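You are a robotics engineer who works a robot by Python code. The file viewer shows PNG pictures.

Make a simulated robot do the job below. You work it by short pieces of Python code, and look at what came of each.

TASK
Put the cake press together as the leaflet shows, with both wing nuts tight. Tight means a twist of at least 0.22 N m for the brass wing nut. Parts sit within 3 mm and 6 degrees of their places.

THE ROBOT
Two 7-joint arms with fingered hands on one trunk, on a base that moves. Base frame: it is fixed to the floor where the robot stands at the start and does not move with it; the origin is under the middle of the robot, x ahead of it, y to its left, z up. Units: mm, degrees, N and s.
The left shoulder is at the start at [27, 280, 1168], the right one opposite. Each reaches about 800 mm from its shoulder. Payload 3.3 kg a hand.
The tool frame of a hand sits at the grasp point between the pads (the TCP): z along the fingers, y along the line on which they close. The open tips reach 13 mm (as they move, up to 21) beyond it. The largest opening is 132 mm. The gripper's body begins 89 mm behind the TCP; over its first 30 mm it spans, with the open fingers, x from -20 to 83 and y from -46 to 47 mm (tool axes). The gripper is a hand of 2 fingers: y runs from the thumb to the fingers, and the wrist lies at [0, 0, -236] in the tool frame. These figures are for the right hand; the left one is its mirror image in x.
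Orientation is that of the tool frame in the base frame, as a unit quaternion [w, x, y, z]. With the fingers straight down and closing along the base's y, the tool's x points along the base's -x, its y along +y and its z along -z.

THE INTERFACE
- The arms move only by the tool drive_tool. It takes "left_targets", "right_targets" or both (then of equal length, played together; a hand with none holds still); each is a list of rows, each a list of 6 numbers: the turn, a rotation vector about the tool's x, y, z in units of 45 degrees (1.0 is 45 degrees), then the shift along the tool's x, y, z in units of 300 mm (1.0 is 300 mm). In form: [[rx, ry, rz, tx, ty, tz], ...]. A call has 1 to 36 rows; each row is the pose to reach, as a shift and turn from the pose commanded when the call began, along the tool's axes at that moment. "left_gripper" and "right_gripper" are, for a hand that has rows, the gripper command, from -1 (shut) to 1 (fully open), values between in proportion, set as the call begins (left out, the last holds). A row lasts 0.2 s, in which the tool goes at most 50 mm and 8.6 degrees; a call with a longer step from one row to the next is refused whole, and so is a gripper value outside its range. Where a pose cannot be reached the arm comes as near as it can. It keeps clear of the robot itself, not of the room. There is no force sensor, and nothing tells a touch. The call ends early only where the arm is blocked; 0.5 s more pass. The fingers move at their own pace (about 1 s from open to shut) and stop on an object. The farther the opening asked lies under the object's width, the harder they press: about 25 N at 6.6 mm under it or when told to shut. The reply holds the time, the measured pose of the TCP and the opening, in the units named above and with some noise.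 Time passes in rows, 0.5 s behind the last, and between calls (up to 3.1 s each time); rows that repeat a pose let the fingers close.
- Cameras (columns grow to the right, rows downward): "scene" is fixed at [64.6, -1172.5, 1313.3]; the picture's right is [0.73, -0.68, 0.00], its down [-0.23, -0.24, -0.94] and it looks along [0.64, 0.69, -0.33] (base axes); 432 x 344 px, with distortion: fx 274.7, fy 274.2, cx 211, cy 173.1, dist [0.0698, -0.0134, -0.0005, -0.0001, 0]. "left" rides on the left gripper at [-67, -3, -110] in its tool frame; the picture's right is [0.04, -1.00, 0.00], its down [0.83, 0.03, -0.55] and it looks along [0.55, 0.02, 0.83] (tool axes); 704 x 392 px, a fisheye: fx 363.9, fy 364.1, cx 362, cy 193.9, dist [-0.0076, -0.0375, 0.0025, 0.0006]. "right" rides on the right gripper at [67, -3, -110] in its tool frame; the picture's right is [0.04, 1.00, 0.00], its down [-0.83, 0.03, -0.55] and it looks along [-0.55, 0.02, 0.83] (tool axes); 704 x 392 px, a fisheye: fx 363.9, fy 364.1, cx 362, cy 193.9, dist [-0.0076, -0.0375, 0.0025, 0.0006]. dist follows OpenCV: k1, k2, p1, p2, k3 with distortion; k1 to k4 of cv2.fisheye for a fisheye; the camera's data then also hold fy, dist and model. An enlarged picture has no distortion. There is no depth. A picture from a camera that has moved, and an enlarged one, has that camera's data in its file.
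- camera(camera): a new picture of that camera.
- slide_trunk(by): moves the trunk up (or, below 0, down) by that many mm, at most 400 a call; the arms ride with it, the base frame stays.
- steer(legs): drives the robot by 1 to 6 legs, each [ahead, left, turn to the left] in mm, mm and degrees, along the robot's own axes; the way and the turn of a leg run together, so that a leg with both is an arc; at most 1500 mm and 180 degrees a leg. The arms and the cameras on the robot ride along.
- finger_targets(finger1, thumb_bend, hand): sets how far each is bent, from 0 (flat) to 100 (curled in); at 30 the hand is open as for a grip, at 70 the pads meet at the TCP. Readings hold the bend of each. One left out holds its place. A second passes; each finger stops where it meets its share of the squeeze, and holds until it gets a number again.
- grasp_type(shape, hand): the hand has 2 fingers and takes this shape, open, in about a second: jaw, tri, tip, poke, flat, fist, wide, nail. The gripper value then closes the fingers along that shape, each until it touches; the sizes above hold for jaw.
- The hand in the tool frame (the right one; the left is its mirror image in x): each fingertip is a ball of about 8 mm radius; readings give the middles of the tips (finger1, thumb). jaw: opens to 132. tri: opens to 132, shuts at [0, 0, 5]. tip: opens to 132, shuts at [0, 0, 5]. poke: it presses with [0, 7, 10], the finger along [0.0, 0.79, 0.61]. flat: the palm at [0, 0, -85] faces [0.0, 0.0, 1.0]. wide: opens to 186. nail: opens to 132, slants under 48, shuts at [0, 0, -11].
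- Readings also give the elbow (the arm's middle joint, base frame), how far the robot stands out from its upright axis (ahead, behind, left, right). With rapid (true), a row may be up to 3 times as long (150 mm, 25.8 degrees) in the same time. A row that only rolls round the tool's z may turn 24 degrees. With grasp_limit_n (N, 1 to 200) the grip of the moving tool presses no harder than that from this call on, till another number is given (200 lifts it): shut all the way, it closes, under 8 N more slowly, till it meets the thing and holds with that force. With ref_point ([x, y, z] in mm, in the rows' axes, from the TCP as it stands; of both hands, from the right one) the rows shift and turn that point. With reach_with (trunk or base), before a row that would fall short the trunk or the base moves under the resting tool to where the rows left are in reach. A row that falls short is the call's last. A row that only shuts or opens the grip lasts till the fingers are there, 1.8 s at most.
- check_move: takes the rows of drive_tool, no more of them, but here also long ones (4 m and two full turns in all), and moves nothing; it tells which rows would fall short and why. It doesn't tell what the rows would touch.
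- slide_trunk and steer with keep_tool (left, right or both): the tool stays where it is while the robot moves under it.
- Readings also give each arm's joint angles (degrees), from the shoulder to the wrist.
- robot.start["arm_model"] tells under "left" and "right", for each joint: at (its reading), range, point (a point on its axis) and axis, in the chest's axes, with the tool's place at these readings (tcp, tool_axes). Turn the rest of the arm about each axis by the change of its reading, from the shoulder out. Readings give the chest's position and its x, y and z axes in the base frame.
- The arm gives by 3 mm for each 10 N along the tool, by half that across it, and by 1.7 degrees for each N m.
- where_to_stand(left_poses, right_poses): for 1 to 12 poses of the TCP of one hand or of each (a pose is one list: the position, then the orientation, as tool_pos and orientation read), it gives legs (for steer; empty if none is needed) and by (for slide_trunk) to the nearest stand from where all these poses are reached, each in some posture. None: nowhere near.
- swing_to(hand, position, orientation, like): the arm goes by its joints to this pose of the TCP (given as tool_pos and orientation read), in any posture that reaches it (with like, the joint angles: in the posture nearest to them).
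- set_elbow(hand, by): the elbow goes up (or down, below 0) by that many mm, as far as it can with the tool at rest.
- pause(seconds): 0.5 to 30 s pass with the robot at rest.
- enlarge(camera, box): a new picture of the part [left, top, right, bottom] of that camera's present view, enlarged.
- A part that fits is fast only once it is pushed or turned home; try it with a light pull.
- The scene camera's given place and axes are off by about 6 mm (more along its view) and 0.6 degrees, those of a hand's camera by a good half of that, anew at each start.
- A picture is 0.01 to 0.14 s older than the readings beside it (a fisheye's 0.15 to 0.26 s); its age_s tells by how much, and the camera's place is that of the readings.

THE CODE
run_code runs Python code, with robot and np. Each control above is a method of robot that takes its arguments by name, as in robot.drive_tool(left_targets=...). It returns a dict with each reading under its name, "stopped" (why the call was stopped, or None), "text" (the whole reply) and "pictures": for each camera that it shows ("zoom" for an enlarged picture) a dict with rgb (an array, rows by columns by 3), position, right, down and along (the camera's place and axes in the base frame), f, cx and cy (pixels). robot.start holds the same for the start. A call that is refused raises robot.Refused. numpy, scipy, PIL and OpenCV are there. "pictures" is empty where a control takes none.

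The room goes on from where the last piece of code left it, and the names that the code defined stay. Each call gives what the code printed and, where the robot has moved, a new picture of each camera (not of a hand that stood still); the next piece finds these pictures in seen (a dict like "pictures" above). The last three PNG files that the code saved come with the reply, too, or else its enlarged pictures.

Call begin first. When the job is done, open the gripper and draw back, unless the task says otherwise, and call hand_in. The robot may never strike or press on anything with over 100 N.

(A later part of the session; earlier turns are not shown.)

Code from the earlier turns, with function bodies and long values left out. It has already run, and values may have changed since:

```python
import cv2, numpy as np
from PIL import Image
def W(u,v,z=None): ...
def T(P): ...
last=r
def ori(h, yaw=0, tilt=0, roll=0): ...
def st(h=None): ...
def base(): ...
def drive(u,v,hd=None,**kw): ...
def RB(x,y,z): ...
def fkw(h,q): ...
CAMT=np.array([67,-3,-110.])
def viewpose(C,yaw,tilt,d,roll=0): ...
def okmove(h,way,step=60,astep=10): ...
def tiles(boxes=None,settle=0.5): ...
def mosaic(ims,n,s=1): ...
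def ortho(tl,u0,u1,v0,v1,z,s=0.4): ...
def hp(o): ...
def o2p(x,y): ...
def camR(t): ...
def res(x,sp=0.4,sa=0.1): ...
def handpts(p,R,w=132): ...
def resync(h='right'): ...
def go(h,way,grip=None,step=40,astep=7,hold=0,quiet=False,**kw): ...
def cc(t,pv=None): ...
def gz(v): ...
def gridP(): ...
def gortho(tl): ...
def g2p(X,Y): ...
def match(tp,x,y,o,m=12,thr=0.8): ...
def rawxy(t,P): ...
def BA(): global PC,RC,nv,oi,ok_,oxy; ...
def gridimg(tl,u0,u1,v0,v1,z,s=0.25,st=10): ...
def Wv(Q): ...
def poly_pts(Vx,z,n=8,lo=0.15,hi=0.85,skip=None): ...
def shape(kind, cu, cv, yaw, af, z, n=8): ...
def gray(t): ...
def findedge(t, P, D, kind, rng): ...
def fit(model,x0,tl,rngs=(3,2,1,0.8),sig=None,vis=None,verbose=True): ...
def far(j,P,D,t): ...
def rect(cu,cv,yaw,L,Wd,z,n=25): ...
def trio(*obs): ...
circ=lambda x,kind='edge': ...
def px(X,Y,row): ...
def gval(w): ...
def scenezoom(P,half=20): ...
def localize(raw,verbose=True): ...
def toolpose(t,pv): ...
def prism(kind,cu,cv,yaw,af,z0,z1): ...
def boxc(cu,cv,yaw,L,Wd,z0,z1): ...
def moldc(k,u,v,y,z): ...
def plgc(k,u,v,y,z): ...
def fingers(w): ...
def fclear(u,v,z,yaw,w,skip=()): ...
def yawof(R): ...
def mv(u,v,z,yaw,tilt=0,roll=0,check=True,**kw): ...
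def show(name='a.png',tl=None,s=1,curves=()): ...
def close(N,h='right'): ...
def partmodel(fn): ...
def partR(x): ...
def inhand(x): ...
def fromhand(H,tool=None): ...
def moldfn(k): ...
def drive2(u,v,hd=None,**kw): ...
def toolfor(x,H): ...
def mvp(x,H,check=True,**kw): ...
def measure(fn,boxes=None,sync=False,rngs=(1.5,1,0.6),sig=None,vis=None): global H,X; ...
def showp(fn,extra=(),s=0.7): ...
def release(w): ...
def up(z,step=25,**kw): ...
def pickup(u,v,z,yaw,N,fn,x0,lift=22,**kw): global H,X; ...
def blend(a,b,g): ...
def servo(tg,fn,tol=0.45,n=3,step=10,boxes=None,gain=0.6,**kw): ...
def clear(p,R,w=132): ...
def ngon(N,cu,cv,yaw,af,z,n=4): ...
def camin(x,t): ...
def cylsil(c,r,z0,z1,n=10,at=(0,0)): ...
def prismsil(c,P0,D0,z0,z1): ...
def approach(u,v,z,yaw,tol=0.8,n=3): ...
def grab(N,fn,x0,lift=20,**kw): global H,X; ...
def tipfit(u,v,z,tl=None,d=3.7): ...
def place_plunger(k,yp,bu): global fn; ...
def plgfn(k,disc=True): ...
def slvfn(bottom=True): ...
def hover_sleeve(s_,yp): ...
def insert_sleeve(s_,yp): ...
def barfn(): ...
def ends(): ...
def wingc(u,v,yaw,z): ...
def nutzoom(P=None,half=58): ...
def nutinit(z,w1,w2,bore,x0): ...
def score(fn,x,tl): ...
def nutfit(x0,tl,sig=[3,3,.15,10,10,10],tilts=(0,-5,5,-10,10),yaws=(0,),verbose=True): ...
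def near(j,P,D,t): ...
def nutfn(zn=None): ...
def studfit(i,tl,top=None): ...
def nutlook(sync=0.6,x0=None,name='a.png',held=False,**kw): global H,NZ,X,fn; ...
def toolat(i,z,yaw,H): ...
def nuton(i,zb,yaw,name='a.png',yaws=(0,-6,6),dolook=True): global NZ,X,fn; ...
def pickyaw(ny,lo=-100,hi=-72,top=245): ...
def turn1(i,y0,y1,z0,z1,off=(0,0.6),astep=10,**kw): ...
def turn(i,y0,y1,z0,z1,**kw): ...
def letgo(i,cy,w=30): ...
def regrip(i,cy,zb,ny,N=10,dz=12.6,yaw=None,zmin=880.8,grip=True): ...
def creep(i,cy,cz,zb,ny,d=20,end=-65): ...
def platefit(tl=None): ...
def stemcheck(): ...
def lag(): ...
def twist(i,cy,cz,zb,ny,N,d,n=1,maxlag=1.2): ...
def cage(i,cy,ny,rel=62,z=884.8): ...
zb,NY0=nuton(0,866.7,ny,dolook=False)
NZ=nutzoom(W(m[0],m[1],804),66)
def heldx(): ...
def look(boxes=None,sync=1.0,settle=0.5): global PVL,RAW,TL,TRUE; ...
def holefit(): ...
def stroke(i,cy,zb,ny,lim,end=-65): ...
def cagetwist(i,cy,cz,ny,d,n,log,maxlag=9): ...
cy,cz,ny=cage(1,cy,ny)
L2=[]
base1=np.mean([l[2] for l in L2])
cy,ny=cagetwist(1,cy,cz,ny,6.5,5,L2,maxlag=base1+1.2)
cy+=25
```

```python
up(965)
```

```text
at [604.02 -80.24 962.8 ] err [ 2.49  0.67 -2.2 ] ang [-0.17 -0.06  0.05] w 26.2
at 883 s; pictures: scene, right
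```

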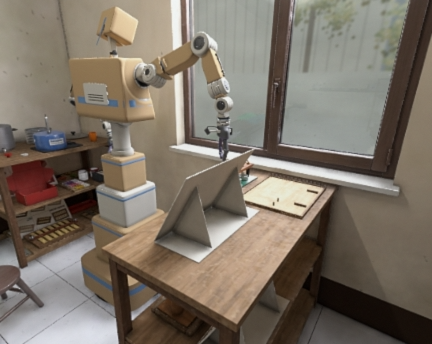

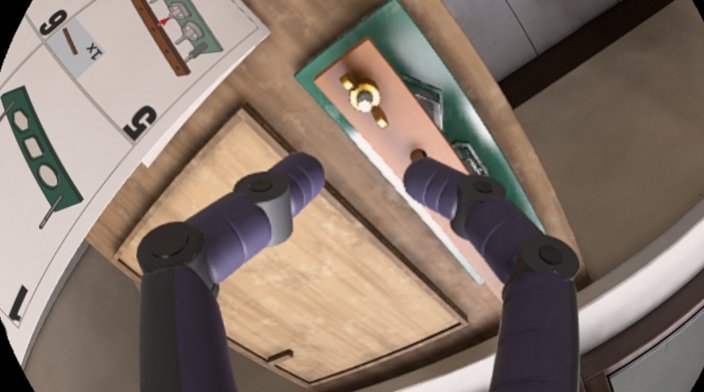

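```python
for yaw in (0,10,20,40):
  for tilt in (-20,-10,0,10,20):
    for d in (300,):
        p,R=viewpose((730,-82,840),yaw,tilt,d)
        print(yaw,tilt,d,T(p).round(),T(p+R@CAMT).round(),clear(p,R),okmove('right',(p,R))[0])
```

```text
0 -20 300 [ 726.  -37. 1005.] [ 723.  -12. 1132.] {'leaf': 189, 'sill': 221, 'win': 258} True
0 -10 300 [726.  -9. 995.] [ 723.   37. 1115.] {'leaf': 204, 'sill': 216, 'win': 258} True
0 0 300 [726.  16. 980.] [ 723.   83. 1090.] {'leaf': 217, 'sill': 209, 'win': 258} True
0 10 300 [726.  39. 961.] [ 723.  124. 1058.] {'leaf': 226, 'sill': 197, 'win': 258} True
0 20 300 [726.  58. 938.] [ 723.  159. 1019.] {'leaf': 231, 'sill': 184, 'win': 258} True
10 -20 300 [ 718.  -39. 1005.] [ 711.  -14. 1132.] {'leaf': 176, 'sill': 226, 'win': 258} True
10 -10 300 [714. -11. 995.] [ 702.   34. 1115.] {'leaf': 188, 'sill': 225, 'win': 265} True
10 0 300 [709.  14. 980.] [ 695.   80. 1090.] {'leaf': 198, 'sill': 221, 'win': 272} True
10 10 300 [705.  37. 961.] [ 687.  120. 1058.] {'leaf': 205, 'sill': 216, 'win': 276} True
10 20 300 [702.  56. 938.] [ 681.  154. 1019.] {'leaf': 209, 'sill': 210, 'win': 279} True
20 -20 300 [ 711.  -42. 1005.] [ 700.  -19. 1132.] {'leaf': 164, 'sill': 233, 'win': 256} True
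20 -10 300 [702. -15. 995.] [ 683.   28. 1115.] {'leaf': 172, 'sill': 235, 'win': 275} True
20 0 300 [693.   9. 980.] [ 667.   71. 1090.] {'leaf': 180, 'sill': 235, 'win': 289} True
20 10 300 [685.  31. 961.] [ 653.  110. 1058.] {'leaf': 185, 'sill': 234, 'win': 296} True
20 20 300 [678.  49. 938.] [ 641.  142. 1019.] {'leaf': 187, 'sill': 231, 'win': 302} True
40 -20 300 [ 698.  -50. 1005.] [ 680.  -33. 1132.] {'leaf': 147, 'sill': 251, 'win': 232} True
40 -10 300 [680. -29. 995.] [ 648.    5. 1115.] {'leaf': 146, 'sill': 260, 'win': 280} True
40 0 300 [664.  -9. 980.] [ 618.   40. 1090.] {'leaf': 146, 'sill': 267, 'win': 326} True
40 10 300 [649.   8. 961.] [ 592.   72. 1058.] {'leaf': 145, 'sill': 273, 'win': 339} True
40 20 300 [637.  23. 938.] [ 570.   98. 1019.] {'leaf': 143, 'sill': 276, 'win': 351} True
at 883 s; pictures: scene
```

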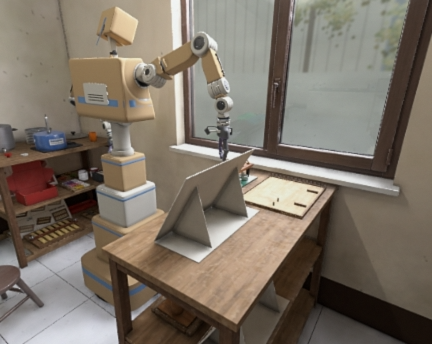

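```python
up(1000)
p,R=viewpose((730,-82,840),0,10,320)
go('right',(p,R),grip=1)
look()
show('b.png')
print(nuton(0,866.7,NY0,name='c.png',dolook=False))
print(nuton(1,866.7,ny,name='d.png',dolook=False))
```

```text
at [601.29 -80.07 999.3 ] err [-0.23  0.84 -0.7 ] ang [-0.17 -0.06  0.05] w 26.2
at [726.64  53.19 973.2 ] err [ 0.96  0.19 -2.3 ] ang [ 0.2  -0.1   0.15] w 131.6
true [724.92  52.04 973.11] yaw 0.14 true-cmd [-0.75 -0.96 -2.39] [0.19 0.04 0.14] 
  nut bottom 866.56 yaw -1397.5 rel 42.3 off [0.01 0.01] score 0.46 w 131.6
(np.float64(866.5628621643222), np.float64(-1397.52534624965))
  nut bottom 866.58 yaw -1439.3 rel 0.6 off [0.15 0.  ] score 0.34 w 131.6
(np.float64(866.5776962662801), np.float64(-1439.2845152380849))
at 887 s; pictures: scene, right, b.png, c.png, d.png
```

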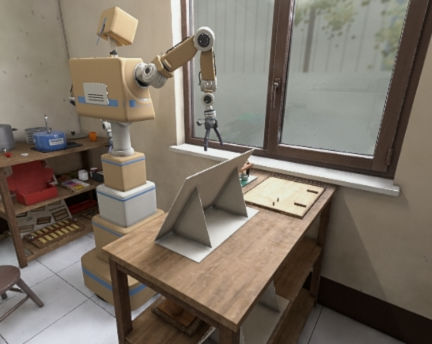

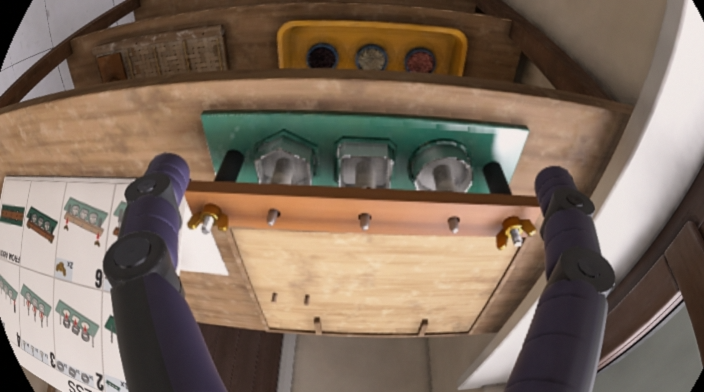

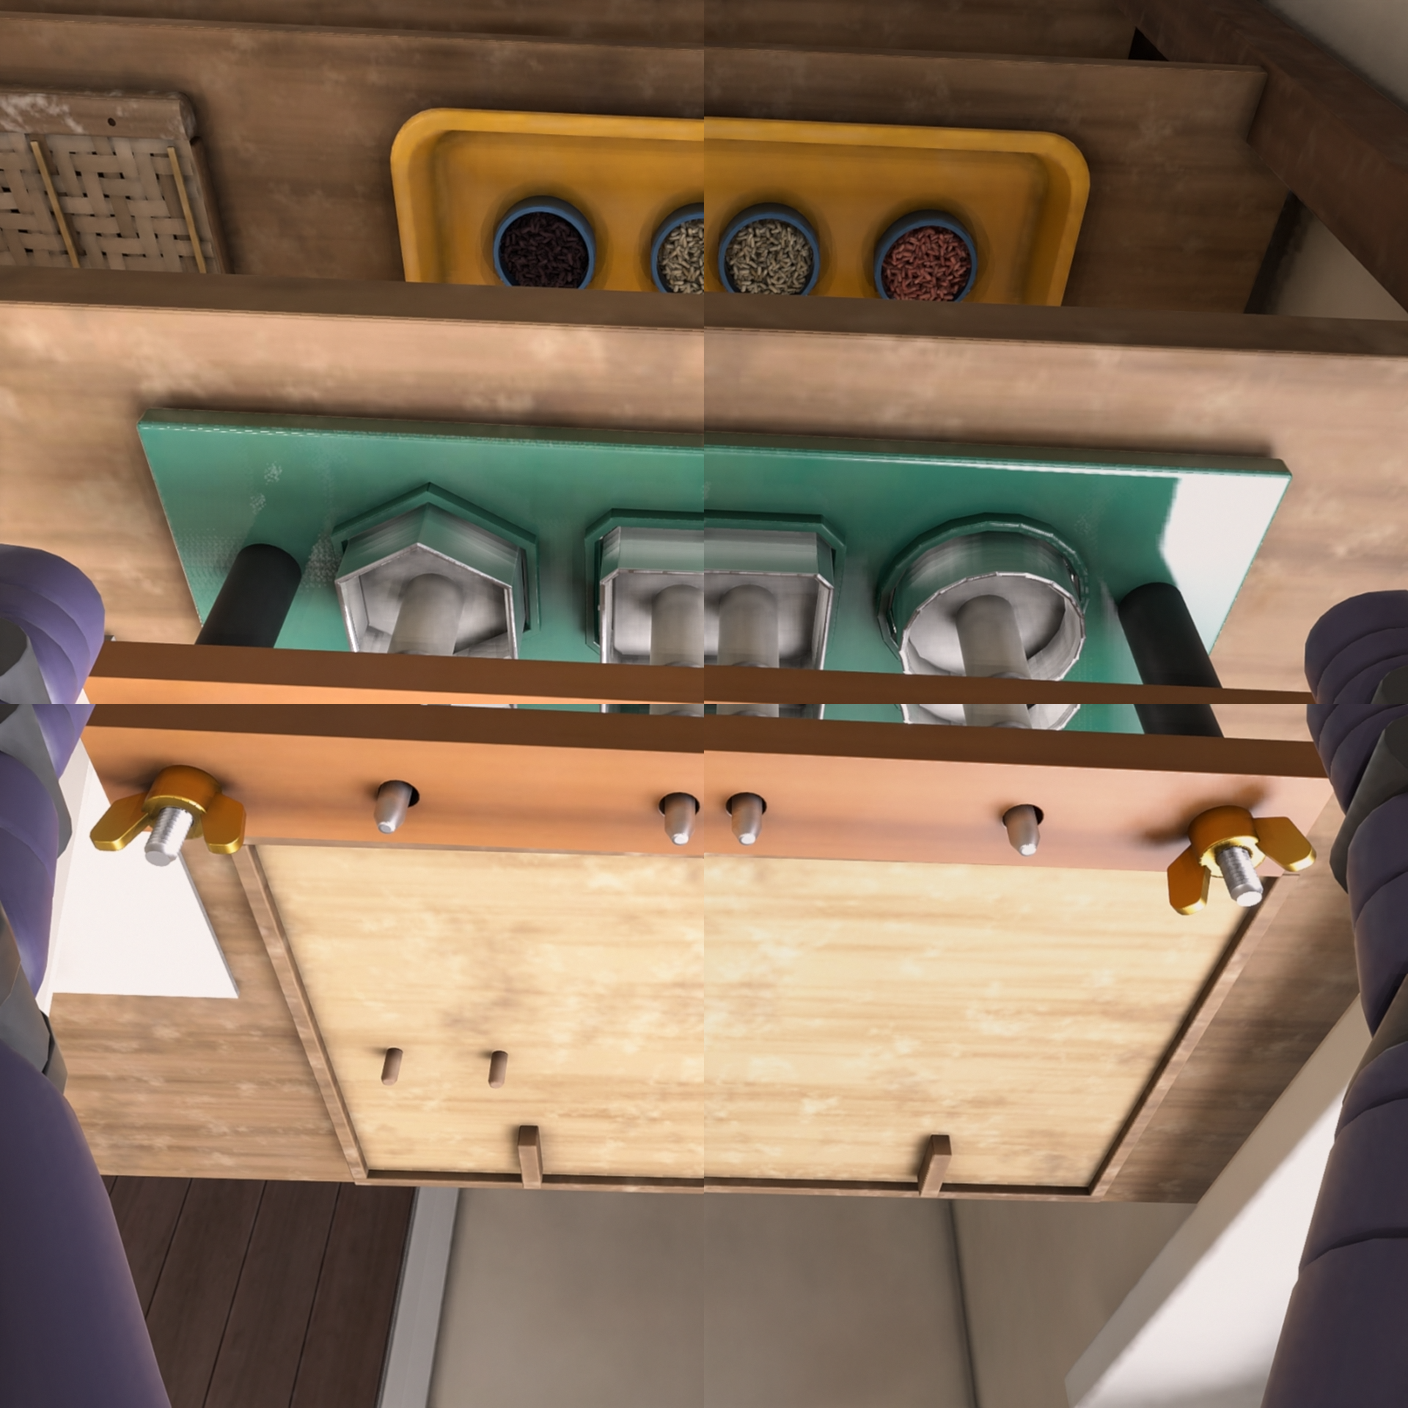

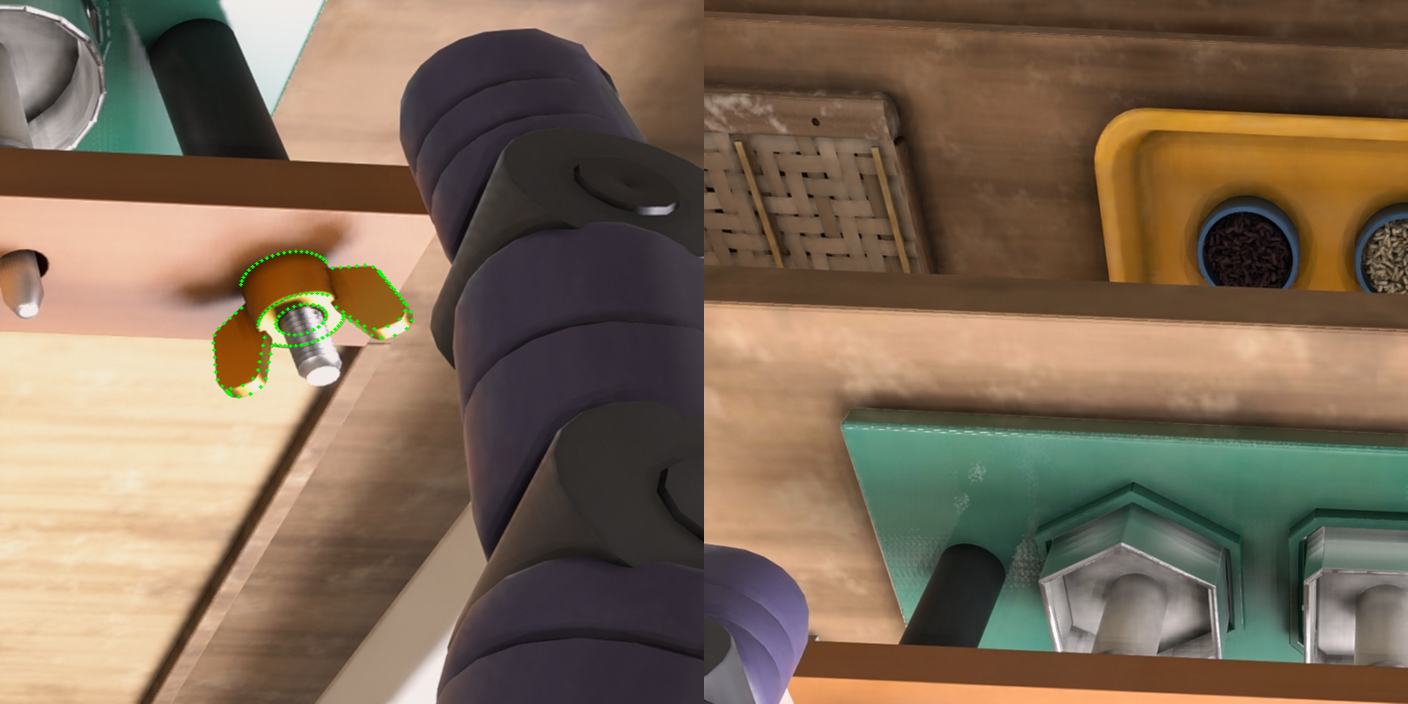

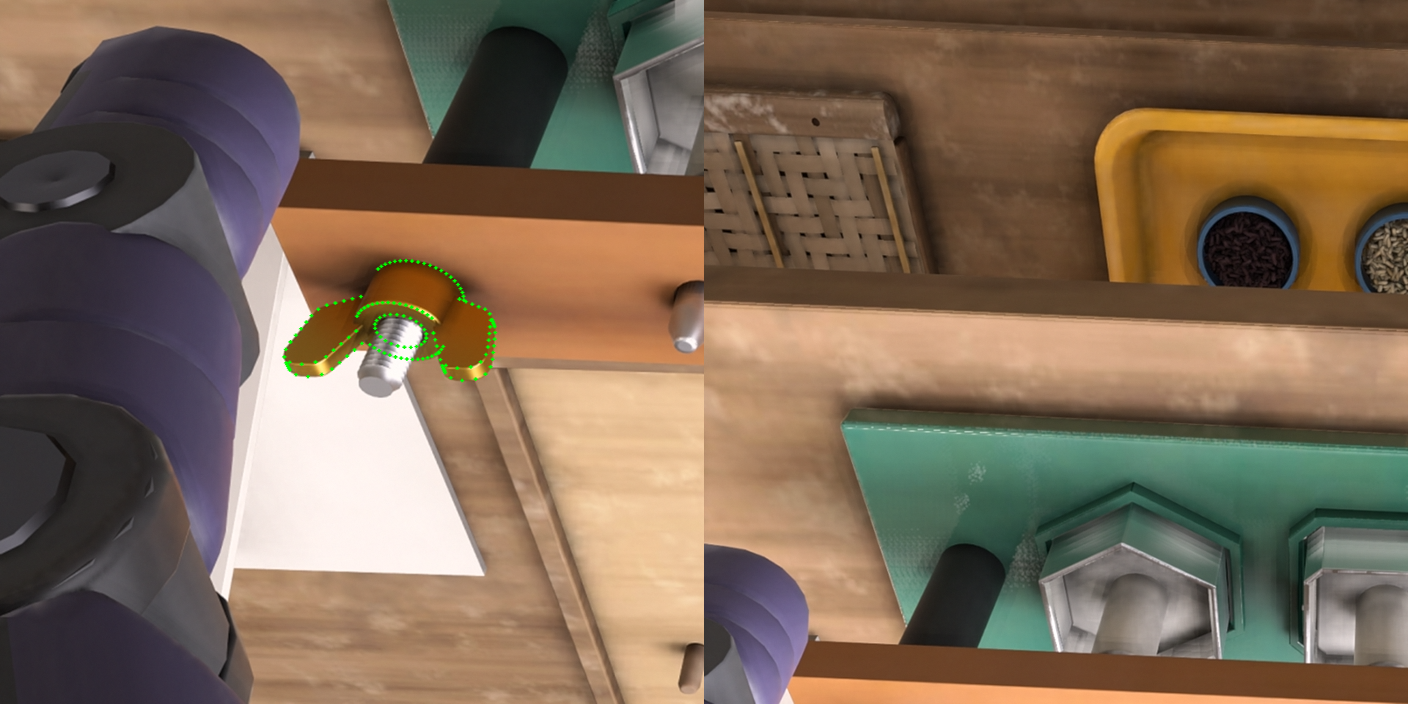

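```python
p,R=W(700,40,1050),ori('right',20,0)
print(clear(p,R),okmove('right',(p,R)))
go('right',(p,R),grip=1)
robot.pause(seconds=2)
r=robot.camera(camera='right')
Image.fromarray(r['pictures']['right']['rgb']).save('e.png')
z1=robot.enlarge(camera='right',box=[0,120,260,380])['pictures']['zoom']['rgb']
Image.fromarray(z1[::-1,::-1]).save('f.png')
z2=robot.enlarge(camera='right',box=[200,60,520,380])['pictures']['zoom']['rgb']
Image.fromarray(z2[::-1,::-1]).save('g.png')
st()
```

```text
{'leaf': 239, 'sill': 273, 'win': 282} (True, 'every row is in reach')
at [ 701.77   42.01 1050.9 ] err [1.77 2.01 0.9 ] ang [-0.32 -0.02 -0.05] w 131.6
left T [750.22 879.85 771.5 ] z-axis [-0.1  -0.52 -0.85] y-axis [-0.9   0.41 -0.15] w 131.9 j [17.7, 60.6, -61.9, 93.6, -48.4, 1.9, -104.6] elb [ 637.82 1110.97 1161.  ]
right T [ 701.77   42.01 1050.9 ] z-axis [ 0.   -0.01 -1.  ] y-axis [ 0.94  0.34 -0.  ] w 131.6 j [4.4, 139.2, -54.7, 129.0, -26.9, 15.7, 91.1] elb [ 580.98   99.48 1515.  ]
at 891 s; pictures: scene, right, e.png, f.png, g.png
```

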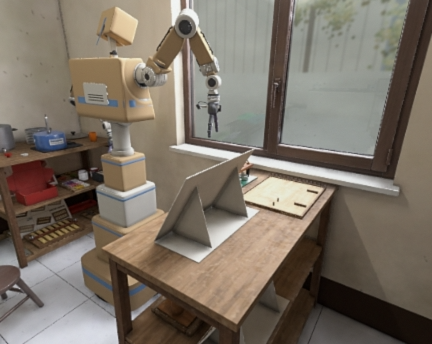

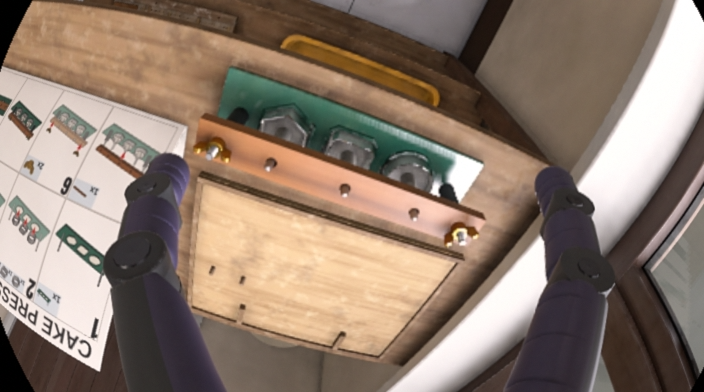

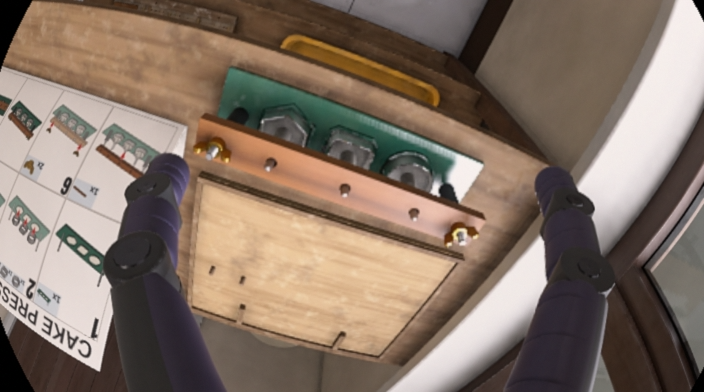

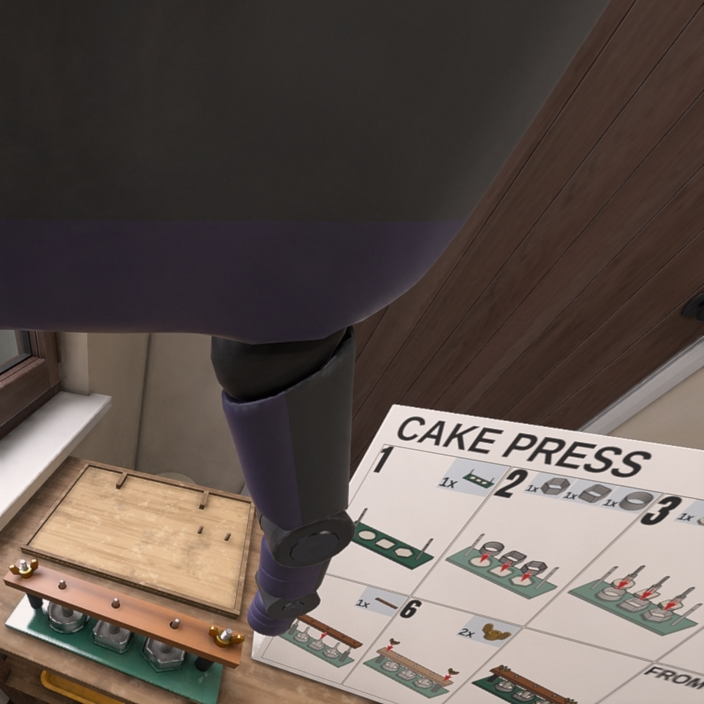

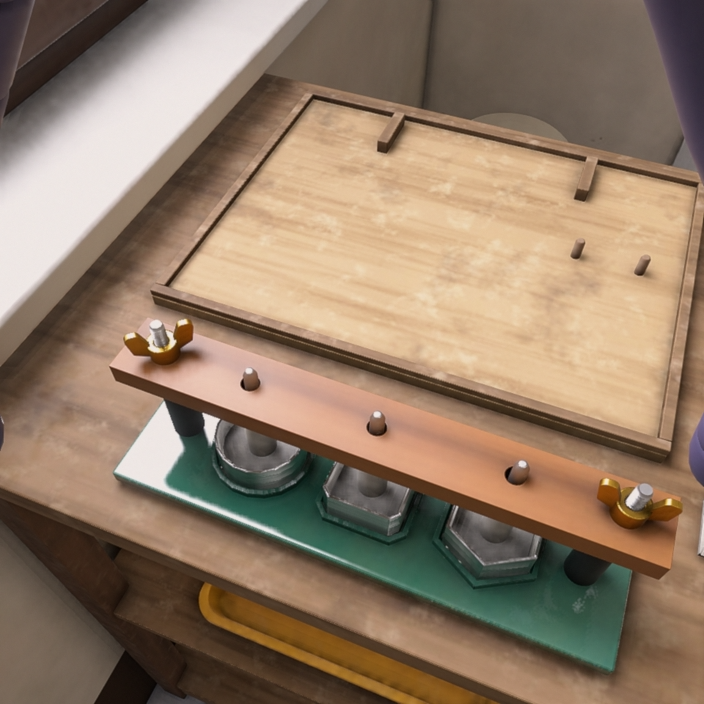

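Request:
hand_in()

```text
Handed in.
```

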